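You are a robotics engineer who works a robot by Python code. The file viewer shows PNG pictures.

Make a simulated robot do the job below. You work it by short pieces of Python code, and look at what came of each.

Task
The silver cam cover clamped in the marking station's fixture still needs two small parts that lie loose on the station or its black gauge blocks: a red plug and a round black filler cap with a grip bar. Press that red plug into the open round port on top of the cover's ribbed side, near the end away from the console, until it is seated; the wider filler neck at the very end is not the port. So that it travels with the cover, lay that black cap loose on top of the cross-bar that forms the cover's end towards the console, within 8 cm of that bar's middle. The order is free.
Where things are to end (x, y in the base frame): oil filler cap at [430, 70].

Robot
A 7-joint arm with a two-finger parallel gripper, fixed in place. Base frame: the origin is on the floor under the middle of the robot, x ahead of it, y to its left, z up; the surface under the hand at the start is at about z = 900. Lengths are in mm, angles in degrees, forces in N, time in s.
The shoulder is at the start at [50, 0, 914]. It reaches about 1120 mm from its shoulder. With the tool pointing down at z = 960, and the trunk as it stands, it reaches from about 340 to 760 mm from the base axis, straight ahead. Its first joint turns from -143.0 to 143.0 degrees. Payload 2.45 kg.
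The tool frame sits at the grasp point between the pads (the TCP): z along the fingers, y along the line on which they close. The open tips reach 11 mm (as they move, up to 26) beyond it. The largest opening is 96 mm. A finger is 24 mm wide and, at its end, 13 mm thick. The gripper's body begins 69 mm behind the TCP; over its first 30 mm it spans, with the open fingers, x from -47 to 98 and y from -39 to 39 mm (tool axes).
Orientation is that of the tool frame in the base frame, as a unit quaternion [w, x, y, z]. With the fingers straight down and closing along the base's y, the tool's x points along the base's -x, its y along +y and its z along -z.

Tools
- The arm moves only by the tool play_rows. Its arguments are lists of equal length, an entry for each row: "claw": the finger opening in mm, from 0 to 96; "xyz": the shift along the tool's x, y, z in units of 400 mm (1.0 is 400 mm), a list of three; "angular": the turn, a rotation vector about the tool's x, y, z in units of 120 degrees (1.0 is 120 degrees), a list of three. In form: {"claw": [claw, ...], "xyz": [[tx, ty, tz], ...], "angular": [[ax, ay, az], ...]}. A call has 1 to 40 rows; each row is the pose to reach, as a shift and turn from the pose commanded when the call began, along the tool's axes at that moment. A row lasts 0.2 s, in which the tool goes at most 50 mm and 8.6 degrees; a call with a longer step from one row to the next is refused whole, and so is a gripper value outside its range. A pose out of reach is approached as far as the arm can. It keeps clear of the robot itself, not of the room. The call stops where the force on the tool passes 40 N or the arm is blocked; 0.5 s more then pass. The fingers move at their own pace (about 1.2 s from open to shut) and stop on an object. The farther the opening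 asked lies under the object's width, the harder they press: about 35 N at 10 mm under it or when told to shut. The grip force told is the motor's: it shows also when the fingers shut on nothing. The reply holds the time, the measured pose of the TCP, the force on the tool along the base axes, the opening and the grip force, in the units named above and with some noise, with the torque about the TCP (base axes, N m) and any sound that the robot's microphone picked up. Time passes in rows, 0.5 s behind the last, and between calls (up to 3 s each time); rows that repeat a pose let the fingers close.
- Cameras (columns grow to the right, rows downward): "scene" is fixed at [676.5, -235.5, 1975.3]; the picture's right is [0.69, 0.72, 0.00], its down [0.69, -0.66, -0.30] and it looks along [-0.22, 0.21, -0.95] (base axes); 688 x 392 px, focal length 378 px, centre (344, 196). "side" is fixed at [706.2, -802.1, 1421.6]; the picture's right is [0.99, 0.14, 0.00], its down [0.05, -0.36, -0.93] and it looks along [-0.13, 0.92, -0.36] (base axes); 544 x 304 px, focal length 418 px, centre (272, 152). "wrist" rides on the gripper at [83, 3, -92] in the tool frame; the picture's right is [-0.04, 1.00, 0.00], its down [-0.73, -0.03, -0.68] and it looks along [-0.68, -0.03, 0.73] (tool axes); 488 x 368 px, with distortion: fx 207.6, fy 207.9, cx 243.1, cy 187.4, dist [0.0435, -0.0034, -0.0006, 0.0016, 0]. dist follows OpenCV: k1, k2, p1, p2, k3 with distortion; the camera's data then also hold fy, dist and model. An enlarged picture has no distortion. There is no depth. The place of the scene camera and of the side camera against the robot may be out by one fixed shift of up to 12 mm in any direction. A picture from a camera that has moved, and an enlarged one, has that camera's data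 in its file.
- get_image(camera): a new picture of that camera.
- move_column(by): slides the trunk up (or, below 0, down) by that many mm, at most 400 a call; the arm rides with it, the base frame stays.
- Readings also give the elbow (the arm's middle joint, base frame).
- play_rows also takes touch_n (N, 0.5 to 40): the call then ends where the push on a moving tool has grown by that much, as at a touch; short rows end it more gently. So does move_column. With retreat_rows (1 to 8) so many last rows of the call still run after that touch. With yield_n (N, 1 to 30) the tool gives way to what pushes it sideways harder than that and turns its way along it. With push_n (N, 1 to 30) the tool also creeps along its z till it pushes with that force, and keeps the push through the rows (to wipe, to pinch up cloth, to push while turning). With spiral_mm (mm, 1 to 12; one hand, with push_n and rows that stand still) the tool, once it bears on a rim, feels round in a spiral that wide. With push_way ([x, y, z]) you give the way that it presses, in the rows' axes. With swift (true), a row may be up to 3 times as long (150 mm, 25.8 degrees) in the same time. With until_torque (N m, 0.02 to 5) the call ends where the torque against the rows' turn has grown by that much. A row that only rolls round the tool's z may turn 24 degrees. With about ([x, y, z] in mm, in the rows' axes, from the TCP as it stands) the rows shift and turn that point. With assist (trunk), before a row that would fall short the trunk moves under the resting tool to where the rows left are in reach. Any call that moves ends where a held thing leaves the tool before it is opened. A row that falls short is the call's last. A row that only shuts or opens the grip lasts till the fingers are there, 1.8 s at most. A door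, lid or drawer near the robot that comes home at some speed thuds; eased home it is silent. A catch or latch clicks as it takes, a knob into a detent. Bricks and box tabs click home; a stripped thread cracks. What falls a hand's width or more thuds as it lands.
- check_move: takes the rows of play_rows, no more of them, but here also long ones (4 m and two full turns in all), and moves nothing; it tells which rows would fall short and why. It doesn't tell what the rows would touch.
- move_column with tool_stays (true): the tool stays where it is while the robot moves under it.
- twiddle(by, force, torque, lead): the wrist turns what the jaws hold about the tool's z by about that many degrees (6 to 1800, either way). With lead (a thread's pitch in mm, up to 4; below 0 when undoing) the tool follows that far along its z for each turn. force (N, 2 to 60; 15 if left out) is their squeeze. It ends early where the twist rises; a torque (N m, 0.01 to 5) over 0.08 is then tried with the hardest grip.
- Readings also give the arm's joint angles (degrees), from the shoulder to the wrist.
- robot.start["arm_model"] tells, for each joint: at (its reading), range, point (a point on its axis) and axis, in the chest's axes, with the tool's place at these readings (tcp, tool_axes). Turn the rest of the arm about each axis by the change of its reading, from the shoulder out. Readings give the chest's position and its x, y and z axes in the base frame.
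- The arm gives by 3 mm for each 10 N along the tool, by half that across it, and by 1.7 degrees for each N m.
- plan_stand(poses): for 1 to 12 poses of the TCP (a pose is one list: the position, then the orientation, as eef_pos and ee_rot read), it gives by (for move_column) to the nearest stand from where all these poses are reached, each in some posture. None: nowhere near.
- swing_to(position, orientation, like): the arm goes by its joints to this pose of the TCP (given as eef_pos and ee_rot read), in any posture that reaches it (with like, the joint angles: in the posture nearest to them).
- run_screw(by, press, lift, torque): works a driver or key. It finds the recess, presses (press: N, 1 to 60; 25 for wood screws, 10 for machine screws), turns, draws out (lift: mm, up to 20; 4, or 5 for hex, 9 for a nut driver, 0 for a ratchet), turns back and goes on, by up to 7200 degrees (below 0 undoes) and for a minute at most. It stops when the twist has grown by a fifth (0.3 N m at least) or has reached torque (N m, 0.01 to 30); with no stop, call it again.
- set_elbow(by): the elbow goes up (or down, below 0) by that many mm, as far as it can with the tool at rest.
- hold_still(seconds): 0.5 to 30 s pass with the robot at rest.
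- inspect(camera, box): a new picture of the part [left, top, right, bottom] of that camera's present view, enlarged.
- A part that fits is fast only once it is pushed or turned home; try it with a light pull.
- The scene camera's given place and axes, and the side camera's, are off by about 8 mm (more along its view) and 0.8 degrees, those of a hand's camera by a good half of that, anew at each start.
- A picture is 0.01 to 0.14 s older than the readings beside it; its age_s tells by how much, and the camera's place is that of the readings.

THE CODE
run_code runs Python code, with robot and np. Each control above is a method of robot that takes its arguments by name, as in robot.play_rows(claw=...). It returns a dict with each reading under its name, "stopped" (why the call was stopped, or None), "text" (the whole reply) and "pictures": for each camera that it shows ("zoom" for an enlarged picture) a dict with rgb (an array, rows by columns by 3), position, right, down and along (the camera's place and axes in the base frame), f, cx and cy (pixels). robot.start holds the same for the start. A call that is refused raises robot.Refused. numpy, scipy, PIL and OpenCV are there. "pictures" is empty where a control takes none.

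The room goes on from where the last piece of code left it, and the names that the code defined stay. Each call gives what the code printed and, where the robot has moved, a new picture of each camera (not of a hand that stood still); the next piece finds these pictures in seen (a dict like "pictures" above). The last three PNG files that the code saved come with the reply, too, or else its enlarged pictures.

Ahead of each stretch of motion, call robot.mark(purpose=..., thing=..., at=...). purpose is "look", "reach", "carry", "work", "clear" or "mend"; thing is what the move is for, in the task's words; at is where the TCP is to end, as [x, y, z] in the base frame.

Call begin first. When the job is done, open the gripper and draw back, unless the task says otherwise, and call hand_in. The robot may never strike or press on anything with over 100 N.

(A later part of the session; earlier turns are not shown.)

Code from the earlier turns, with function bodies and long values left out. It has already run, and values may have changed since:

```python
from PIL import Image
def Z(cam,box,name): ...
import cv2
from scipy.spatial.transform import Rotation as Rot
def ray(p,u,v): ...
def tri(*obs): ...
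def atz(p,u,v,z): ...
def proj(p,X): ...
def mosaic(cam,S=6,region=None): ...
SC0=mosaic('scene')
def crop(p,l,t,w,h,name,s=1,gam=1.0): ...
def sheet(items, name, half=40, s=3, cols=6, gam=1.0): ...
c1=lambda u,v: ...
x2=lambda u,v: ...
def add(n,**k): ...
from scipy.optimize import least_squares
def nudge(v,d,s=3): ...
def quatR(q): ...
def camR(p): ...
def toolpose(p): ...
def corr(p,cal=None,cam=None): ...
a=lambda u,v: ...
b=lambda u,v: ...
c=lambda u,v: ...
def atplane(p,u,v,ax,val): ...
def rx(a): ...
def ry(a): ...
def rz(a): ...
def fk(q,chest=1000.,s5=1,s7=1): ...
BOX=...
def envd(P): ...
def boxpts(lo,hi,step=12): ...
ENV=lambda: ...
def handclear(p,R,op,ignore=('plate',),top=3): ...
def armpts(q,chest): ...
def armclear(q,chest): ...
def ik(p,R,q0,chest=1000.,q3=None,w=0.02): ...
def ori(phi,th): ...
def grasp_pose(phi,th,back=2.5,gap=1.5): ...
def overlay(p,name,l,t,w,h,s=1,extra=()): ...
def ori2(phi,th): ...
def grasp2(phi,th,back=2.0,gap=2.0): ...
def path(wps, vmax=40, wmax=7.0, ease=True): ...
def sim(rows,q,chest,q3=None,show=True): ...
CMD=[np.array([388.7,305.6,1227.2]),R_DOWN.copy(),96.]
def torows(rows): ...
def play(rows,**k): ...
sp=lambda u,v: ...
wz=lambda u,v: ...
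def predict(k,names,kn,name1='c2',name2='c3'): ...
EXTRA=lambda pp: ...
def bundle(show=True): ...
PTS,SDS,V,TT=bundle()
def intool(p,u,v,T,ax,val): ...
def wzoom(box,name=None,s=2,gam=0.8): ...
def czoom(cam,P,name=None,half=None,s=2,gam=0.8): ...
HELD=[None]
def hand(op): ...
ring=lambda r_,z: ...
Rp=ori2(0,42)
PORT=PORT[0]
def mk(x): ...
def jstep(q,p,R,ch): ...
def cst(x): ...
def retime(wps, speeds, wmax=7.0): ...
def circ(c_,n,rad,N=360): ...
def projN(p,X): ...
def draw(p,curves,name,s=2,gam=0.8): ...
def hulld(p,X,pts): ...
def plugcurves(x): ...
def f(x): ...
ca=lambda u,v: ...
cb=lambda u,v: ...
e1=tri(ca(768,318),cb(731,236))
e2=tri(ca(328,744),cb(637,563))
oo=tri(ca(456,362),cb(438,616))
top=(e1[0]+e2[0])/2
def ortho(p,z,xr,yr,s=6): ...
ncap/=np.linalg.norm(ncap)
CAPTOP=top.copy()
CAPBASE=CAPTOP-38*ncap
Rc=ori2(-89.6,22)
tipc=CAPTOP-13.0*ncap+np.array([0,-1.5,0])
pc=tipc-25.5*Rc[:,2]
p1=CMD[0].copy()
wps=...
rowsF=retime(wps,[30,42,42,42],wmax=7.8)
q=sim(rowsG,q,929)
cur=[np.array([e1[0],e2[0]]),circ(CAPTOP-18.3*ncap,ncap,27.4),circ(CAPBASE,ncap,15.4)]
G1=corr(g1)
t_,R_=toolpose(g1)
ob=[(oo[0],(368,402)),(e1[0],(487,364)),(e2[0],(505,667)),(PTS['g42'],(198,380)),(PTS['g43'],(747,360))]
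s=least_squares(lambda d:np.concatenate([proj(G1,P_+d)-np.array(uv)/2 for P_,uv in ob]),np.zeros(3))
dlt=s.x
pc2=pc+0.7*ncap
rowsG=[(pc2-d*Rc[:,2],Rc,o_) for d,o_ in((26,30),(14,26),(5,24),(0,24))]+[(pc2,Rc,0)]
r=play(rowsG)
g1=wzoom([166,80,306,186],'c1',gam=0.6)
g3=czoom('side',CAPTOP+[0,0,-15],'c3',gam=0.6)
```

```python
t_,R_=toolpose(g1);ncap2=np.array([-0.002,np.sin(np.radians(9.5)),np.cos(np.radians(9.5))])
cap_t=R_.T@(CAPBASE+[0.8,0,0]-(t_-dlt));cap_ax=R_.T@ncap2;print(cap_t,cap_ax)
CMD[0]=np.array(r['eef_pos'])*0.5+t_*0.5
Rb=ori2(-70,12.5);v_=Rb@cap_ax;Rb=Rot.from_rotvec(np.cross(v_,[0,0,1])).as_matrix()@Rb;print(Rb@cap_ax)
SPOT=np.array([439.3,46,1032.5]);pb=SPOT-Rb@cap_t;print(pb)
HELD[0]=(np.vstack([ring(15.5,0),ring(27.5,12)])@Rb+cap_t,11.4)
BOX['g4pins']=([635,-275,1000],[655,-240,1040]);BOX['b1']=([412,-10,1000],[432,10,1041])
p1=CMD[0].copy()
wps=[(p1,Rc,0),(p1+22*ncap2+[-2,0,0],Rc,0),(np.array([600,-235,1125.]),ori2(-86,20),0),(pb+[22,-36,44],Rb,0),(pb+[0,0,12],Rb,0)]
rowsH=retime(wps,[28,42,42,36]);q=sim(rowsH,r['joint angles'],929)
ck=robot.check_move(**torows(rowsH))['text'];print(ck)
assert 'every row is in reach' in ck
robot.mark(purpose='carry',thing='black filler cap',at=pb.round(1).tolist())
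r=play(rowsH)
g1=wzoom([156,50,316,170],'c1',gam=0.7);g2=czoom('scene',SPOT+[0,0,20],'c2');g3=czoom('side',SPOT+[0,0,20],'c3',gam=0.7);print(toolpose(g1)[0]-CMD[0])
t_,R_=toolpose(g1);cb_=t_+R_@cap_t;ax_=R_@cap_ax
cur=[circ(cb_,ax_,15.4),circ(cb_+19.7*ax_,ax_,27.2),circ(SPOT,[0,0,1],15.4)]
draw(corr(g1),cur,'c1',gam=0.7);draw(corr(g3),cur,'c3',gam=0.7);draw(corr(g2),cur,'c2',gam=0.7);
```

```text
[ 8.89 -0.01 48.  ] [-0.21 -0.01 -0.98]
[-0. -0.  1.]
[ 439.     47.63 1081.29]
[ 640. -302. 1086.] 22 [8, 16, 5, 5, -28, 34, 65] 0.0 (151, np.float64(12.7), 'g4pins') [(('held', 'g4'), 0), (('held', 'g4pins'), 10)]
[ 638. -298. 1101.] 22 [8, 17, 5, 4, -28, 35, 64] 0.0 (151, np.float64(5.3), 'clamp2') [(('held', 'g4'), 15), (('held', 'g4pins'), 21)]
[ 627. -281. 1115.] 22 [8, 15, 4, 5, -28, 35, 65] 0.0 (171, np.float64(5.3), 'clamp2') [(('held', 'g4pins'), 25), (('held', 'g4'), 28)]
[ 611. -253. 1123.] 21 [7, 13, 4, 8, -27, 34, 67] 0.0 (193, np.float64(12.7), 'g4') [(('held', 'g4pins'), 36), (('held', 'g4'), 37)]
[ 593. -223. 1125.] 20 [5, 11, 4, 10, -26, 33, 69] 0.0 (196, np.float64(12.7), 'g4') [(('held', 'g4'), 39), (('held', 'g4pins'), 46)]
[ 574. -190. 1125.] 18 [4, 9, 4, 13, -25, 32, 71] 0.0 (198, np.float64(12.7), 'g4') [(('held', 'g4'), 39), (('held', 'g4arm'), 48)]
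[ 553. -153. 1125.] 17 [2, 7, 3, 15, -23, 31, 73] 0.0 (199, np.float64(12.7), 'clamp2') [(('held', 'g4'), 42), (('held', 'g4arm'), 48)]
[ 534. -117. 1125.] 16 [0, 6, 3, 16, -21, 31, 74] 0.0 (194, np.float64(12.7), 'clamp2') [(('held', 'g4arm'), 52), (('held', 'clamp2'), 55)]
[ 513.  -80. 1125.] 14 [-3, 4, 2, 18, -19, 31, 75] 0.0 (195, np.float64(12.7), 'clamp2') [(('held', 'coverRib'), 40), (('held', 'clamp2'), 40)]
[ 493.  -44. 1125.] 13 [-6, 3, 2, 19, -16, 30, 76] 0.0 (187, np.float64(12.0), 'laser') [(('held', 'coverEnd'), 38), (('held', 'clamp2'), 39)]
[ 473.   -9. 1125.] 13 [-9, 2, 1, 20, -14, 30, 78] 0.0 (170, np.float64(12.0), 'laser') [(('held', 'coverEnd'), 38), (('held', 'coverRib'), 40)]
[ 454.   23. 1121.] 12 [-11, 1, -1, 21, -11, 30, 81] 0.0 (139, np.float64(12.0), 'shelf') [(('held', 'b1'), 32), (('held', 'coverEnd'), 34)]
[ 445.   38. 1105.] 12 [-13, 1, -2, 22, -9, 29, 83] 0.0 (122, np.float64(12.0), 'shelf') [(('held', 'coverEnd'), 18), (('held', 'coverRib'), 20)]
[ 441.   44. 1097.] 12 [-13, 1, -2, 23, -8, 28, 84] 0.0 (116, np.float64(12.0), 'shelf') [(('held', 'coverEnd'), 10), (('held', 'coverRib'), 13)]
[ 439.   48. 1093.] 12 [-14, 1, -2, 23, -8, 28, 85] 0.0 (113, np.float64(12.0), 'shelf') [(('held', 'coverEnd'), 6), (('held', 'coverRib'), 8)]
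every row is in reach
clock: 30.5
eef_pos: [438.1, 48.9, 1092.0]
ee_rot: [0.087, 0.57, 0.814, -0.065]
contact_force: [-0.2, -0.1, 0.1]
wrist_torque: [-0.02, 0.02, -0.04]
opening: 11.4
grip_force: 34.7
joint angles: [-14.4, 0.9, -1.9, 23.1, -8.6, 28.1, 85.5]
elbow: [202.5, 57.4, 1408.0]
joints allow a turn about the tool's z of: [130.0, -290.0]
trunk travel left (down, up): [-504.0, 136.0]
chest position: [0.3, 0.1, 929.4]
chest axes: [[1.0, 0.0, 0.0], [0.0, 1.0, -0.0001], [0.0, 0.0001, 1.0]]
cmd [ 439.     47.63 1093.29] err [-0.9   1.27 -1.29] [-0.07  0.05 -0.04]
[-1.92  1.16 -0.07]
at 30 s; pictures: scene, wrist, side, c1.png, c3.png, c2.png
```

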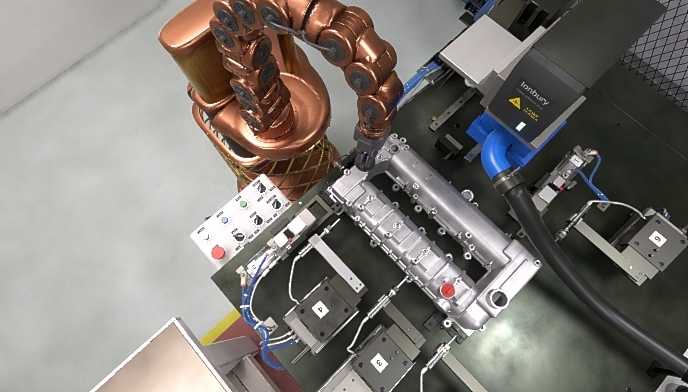

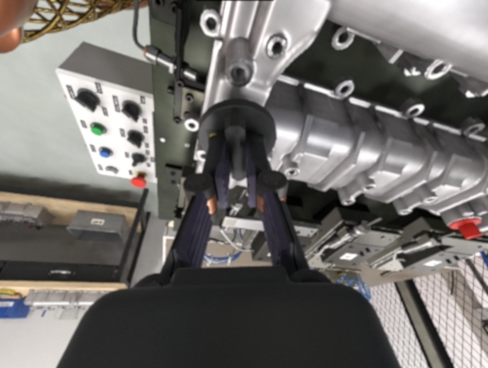

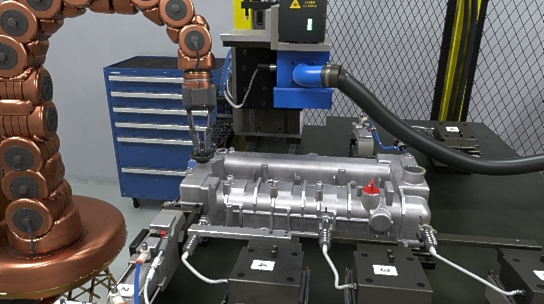

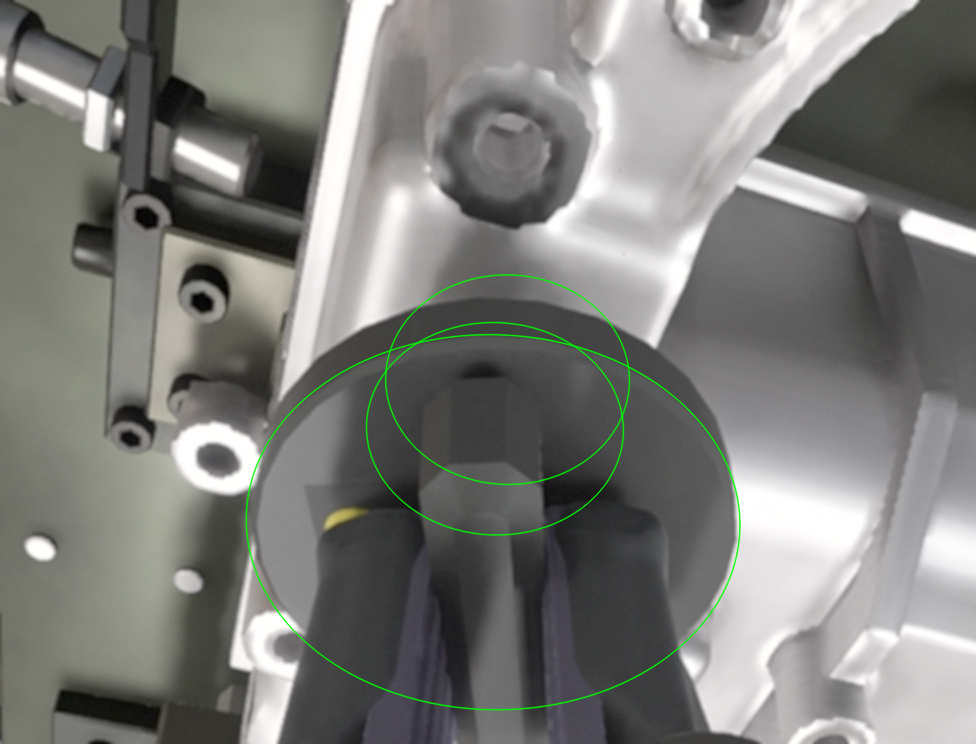

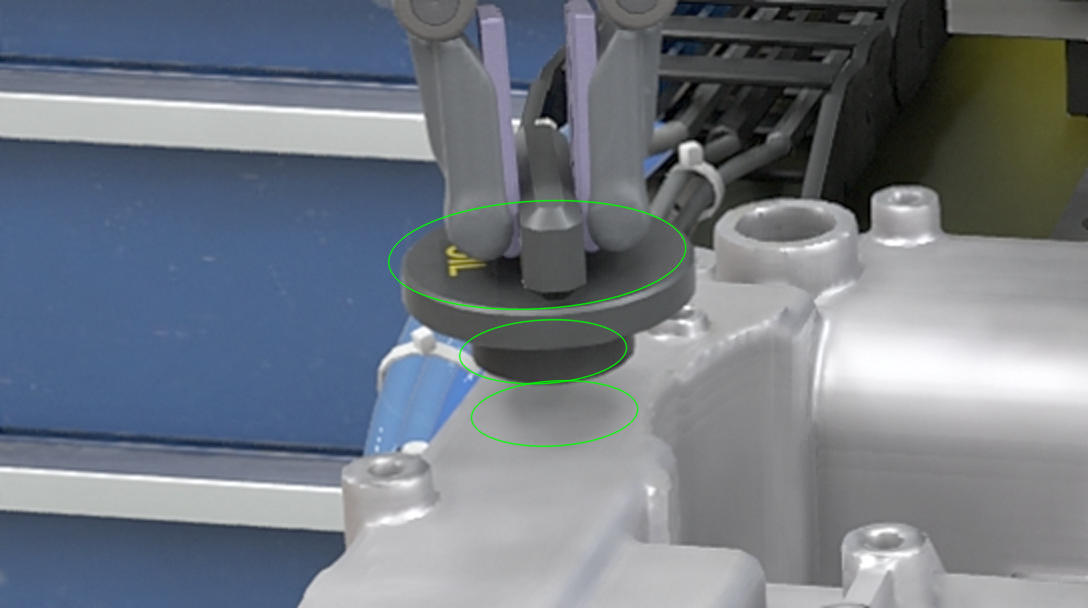

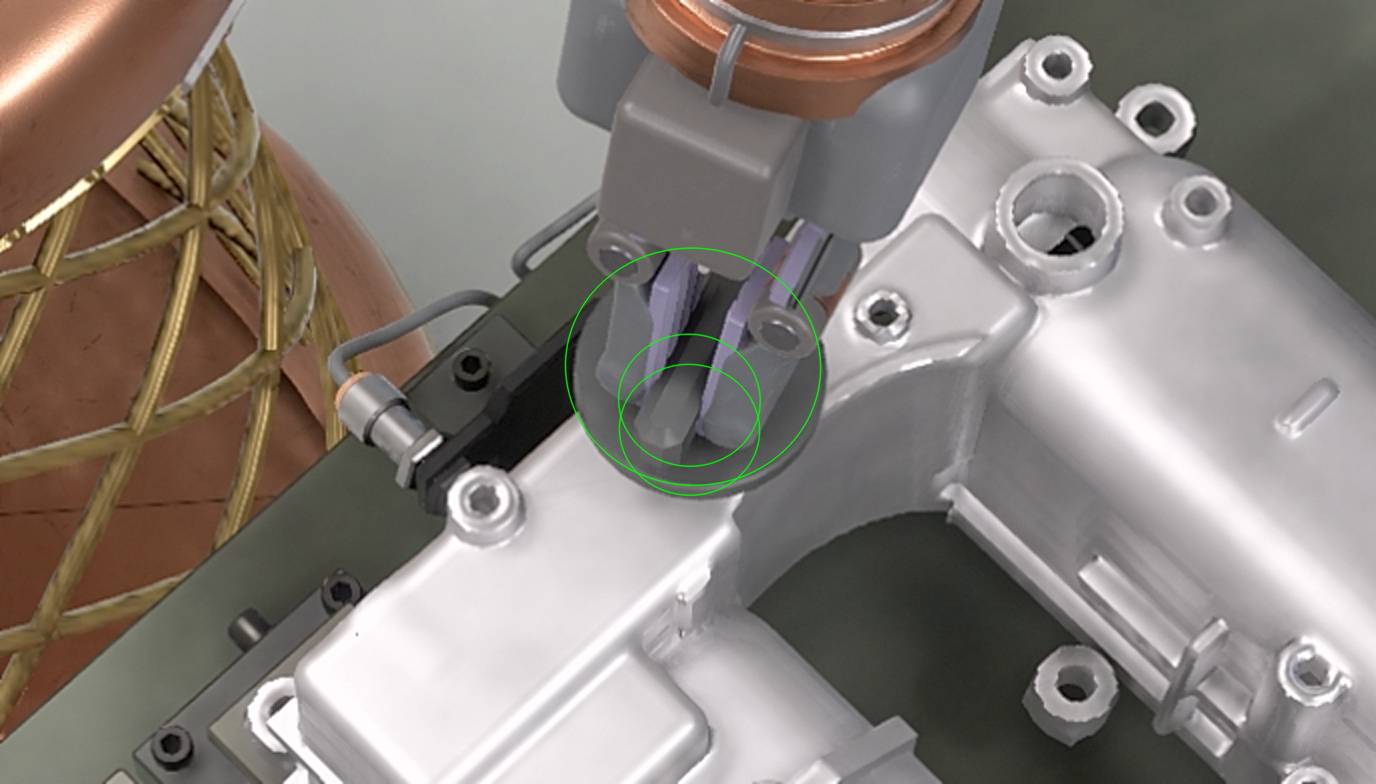

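```python
p1=CMD[0].copy()
robot.mark(purpose='carry',thing='black filler cap',at=pb.round(1).tolist())
r=play([(p1-[0,0,d],CMD[1],0) for d in(4,7.5,9.5,11,12,13,14,15)],touch_n=3)
g3=czoom('side',SPOT+[0,0,20],'c3',gam=0.7);g1=wzoom([156,50,316,170],'c1',gam=0.7);print(toolpose(g1)[0]-t_)
```

```text
clock: 32.5
eef_pos: [438.5, 50.3, 1082.3]
ee_rot: [0.087, 0.57, 0.814, -0.065]
contact_force: [-0.4, -0.4, -1.1]
wrist_torque: [-0.01, 0.0, 0.0]
opening: 11.4
grip_force: 35.0
joint angles: [-14.3, 0.9, -2.1, 23.7, -8.3, 27.3, 85.7]
elbow: [204.6, 55.0, 1402.3]
joints allow a turn about the tool's z of: [120.0, -290.0]
trunk travel left (down, up): [-505.0, 135.0]
chest position: [0.3, 0.1, 929.4]
chest axes: [[1.0, 0.0, 0.0], [0.0, 1.0, -0.0001], [0.0, 0.0001, 1.0]]
stopped in row 7: the force on the tool changed by as much as was asked; the commanded pose now lies on the row's line, as far along as the tool got
STOPPED stopped in row 7: the force on the tool changed by as much as was asked; the commanded pose now lies on the row's line, as far along as the tool got
cmd [ 438.5   50.3 1082.3] err [-0.5   2.67  4.01] [-0.07  0.05 -0.04]
[  0.44   0.62 -10.38]
at 32 s; pictures: scene, wrist, side, c3.png, c1.png
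```

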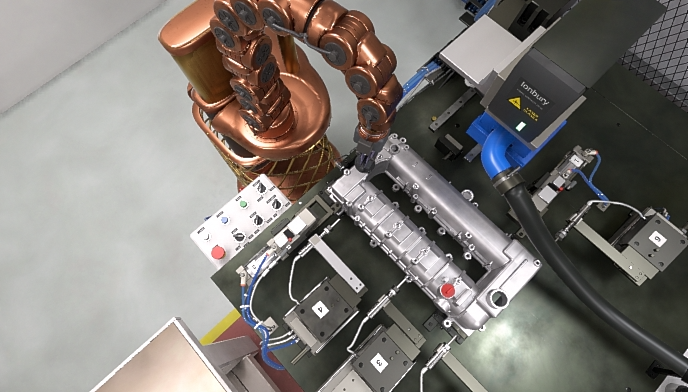

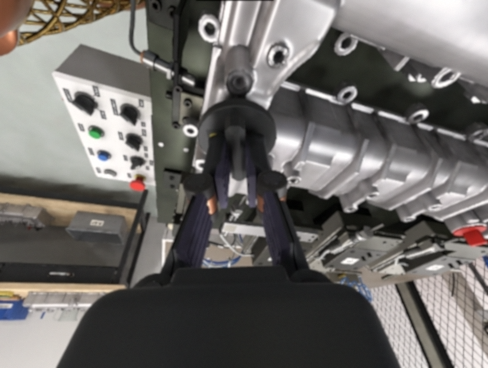

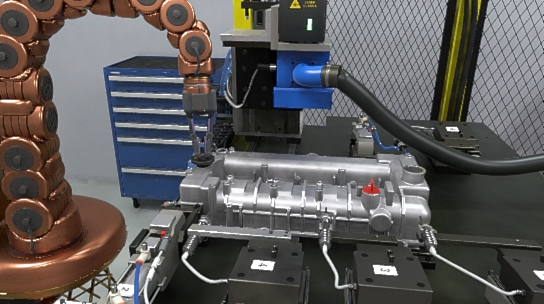

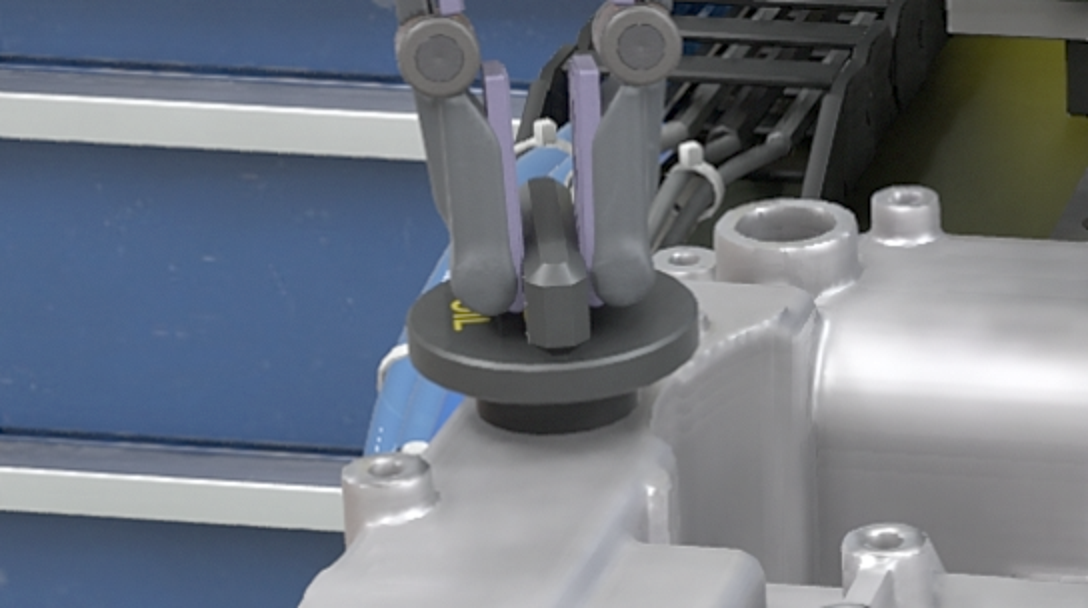

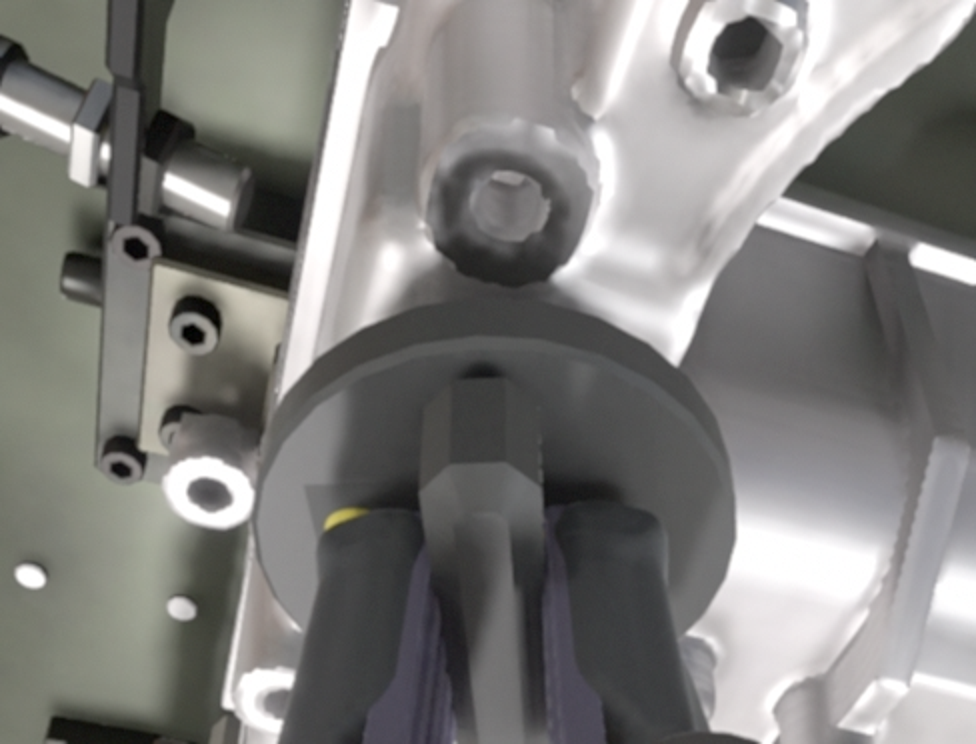

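```python
CMD[1]=Rb;p1=CMD[0]-[0,0,1.5]
r=play([(p1,Rb,0)])
HELD[0]=None
pend=p1+[-35,0,110]
rowsI=[(p1,Rb,40)]+retime([(p1,Rb,40),(p1+[0,0,28],Rb,42),(pend,Rb,70)],[30,40])
sim(rowsI,r['joint angles'],929)
robot.mark(purpose='clear',thing='black filler cap',at=pend.round(1).tolist())
r=play(rowsI)
g2=czoom('scene',SPOT+[0,0,20],'c2',gam=0.7);g3=czoom('side',SPOT+[0,0,20],'c3',gam=0.7);g4=czoom('side',PORT+[0,0,10],'c1')
```

```text
clock: 32.7
eef_pos: [438.5, 50.2, 1082.3]
ee_rot: [0.087, 0.57, 0.814, -0.065]
contact_force: [-2.2, 0.3, 3.9]
wrist_torque: [-0.01, 0.05, 0.01]
opening: 11.4
grip_force: 35.0
joint angles: [-14.3, 0.9, -2.1, 23.6, -8.3, 27.3, 85.7]
elbow: [204.6, 55.0, 1402.3]
joints allow a turn about the tool's z of: [120.0, -290.0]
trunk travel left (down, up): [-505.0, 135.0]
chest position: [-0.6, 0.4, 929.5]
chest axes: [[1.0, 0.0, 0.0002], [0.0, 1.0, -0.0002], [-0.0002, 0.0002, 1.0]]
cmd [ 438.5   50.3 1080.8] err [ 0.  -0.1  1.5] [-0.07  0.05 -0.04]
[ 438.   50. 1081.] 12 [-14, 1, -2, 24, -8, 27, 86] 0.0 (110, np.float64(12.0), 'shelf') [(('fing', 'coverEnd'), 15), (('fing', 'coverRib'), 17)]
[ 438.   50. 1089.] 12 [-14, 1, -2, 23, -8, 28, 86] 0.0 (110, np.float64(12.0), 'shelf') [(('fing', 'coverEnd'), 23), (('fing', 'coverRib'), 25)]
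[ 438.   50. 1104.] 12 [-14, 1, -2, 22, -8, 29, 85] 0.0 (110, np.float64(12.0), 'shelf') [(('fing', 'coverEnd'), 38), (('fing', 'coverRib'), 41)]
[ 436.   50. 1129.] 12 [-15, 1, -2, 21, -9, 31, 84] 0.0 (114, np.float64(12.0), 'shelf') [(('fing', 'coverEnd'), 64), (('fing', 'coverRib'), 66)]
[ 425.   50. 1159.] 12 [-15, 1, -2, 20, -9, 33, 84] 0.0 (121, np.float64(12.7), 'shelf') [(('cam', 'shelf'), 93), (('fing', 'coverEnd'), 96)]
[ 413.   50. 1178.] 12 [-15, 0, -2, 19, -9, 34, 83] 0.0 (127, np.float64(12.7), 'shelf') [(('cam', 'shelf'), 94), (('fing', 'coverEnd'), 116)]
[ 407.   50. 1186.] 12 [-15, 0, -2, 19, -9, 35, 83] 0.0 (130, np.float64(12.7), 'shelf') [(('cam', 'shelf'), 96), (('fing', 'coverEnd'), 125)]
[ 404.   50. 1191.] 12 [-15, 0, -2, 19, -9, 35, 83] 0.0 (132, np.float64(12.7), 'shelf') [(('cam', 'shelf'), 98), (('fing', 'coverEnd'), 130)]
clock: 35.6
eef_pos: [402.7, 48.6, 1188.6]
ee_rot: [0.086, 0.57, 0.815, -0.065]
contact_force: [-0.2, 0.3, 0.5]
wrist_torque: [0.01, -0.03, 0.02]
opening: 70.4
grip_force: 0.0
joint angles: [-14.5, -0.2, -2.3, 18.7, -7.8, 34.9, 82.3]
elbow: [158.7, 52.2, 1441.5]
joints allow a turn about the tool's z of: [120.0, -270.0]
trunk travel left (down, up): [-505.0, 135.0]
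chest position: [-0.5, 0.3, 929.4]
chest axes: [[1.0, 0.0, 0.0001], [0.0, 1.0, -0.0001], [-0.0001, 0.0001, 1.0]]
cmd [ 403.5   50.3 1190.8] err [-0.8 -1.7 -2.2] [-0.    0.15  0.01]
at 36 s; pictures: scene, wrist, side, c2.png, c3.png, c1.png
```

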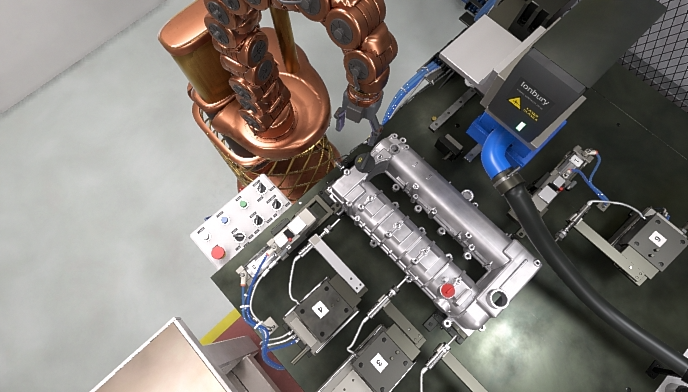

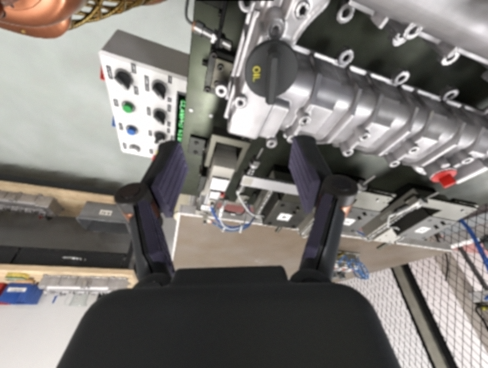

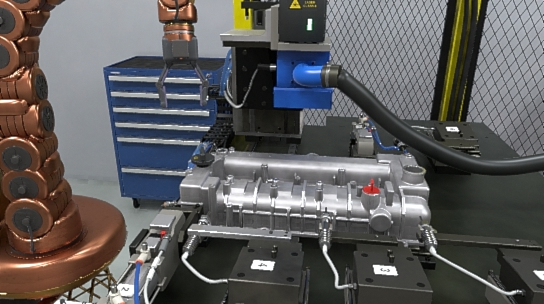

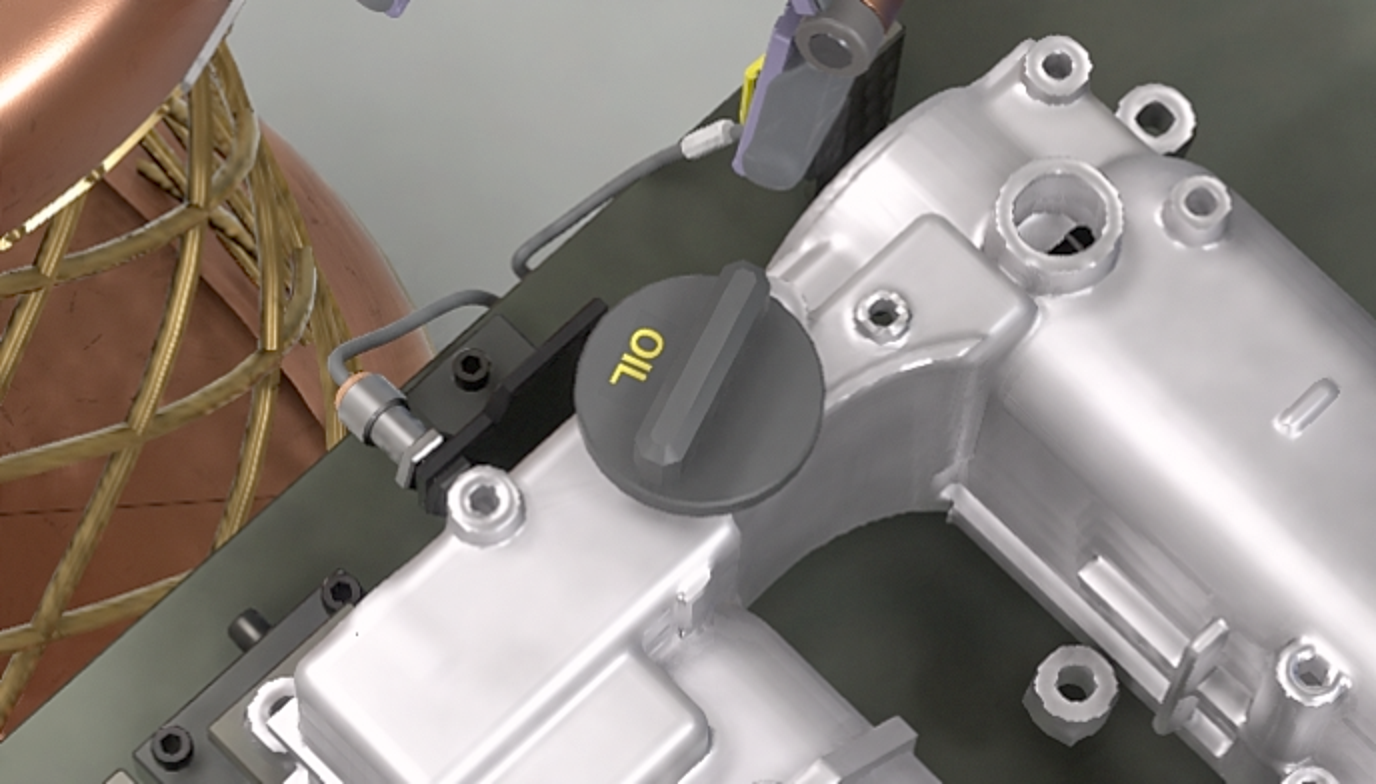

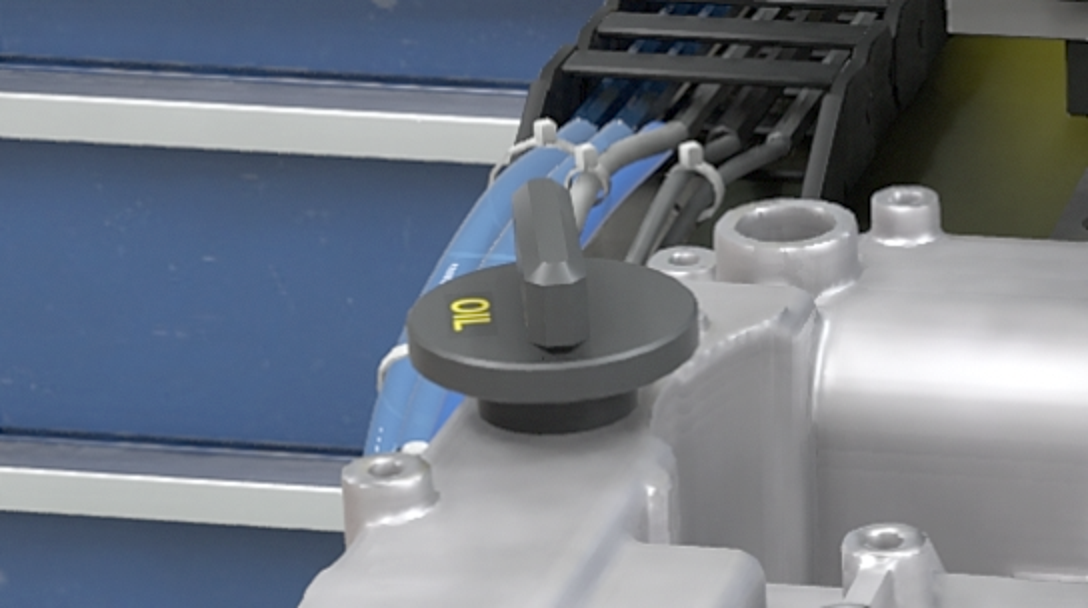

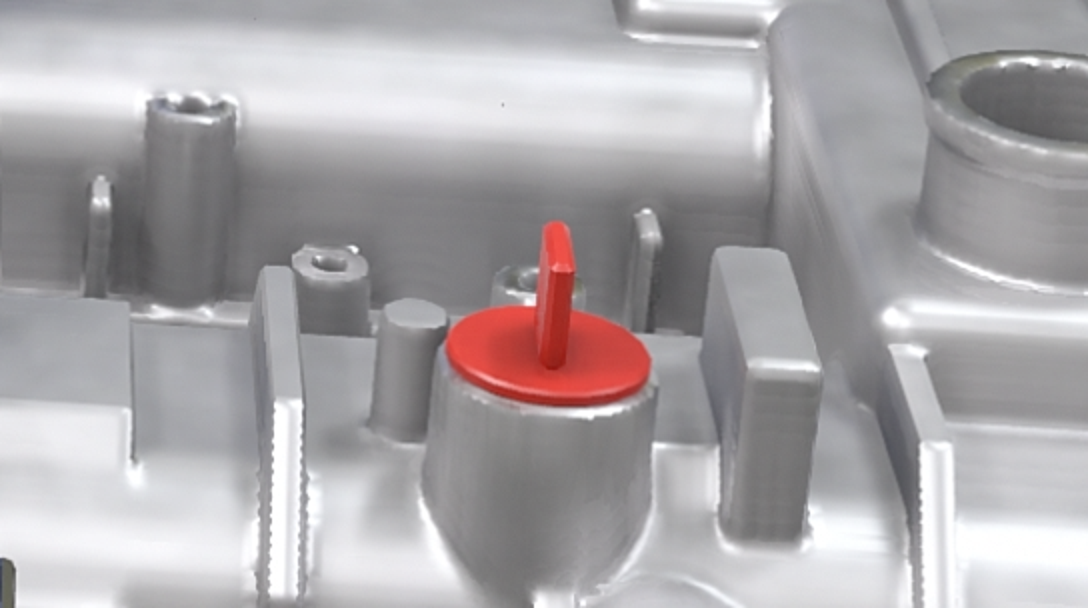

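```python
G2,G3=corr(g2),corr(g3)
E1=tri((G2,747/2,265/2),(G3,539/2,179/2))[0];E2=tri((G2,661/2,441/2),(G3,554/2,264/2))[0];m=(E1+E2)/2
print(E1,E2,'centre',m,'from target',np.linalg.norm(m[:2]-[430,70]))
n1=robot.inspect(camera='scene',box=[185,168,300,272])['pictures']['zoom']
old=cv2.resize(SC0['rgb'][168*6:272*6,185*6:300*6],(433,392),interpolation=cv2.INTER_AREA)
Image.fromarray(np.hstack([old,n1['rgb']])).save('c1.png')
```

```text
[ 430.73   69.88 1070.03] [ 446.37   28.54 1069.96] centre [ 438.55   49.21 1070.  ] from target 22.4751799605026
at 36 s; pictures: c1.png
```

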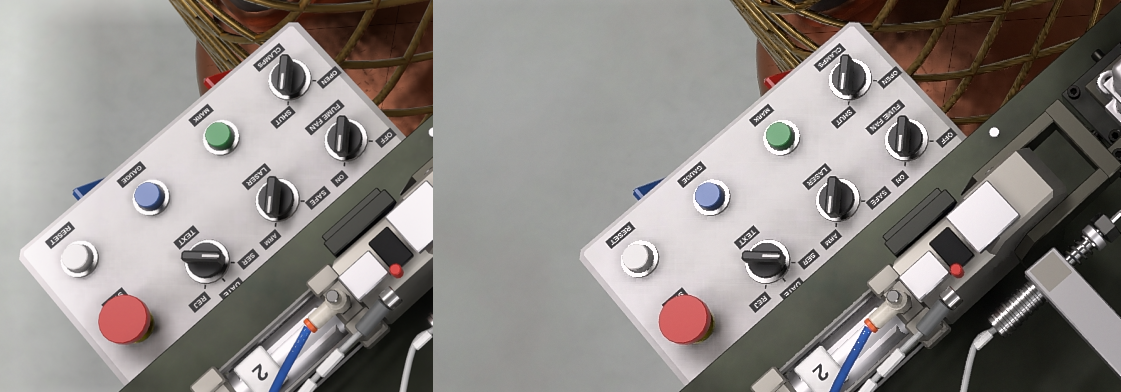

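Request:
hand_in()

```text
Handed in.
```

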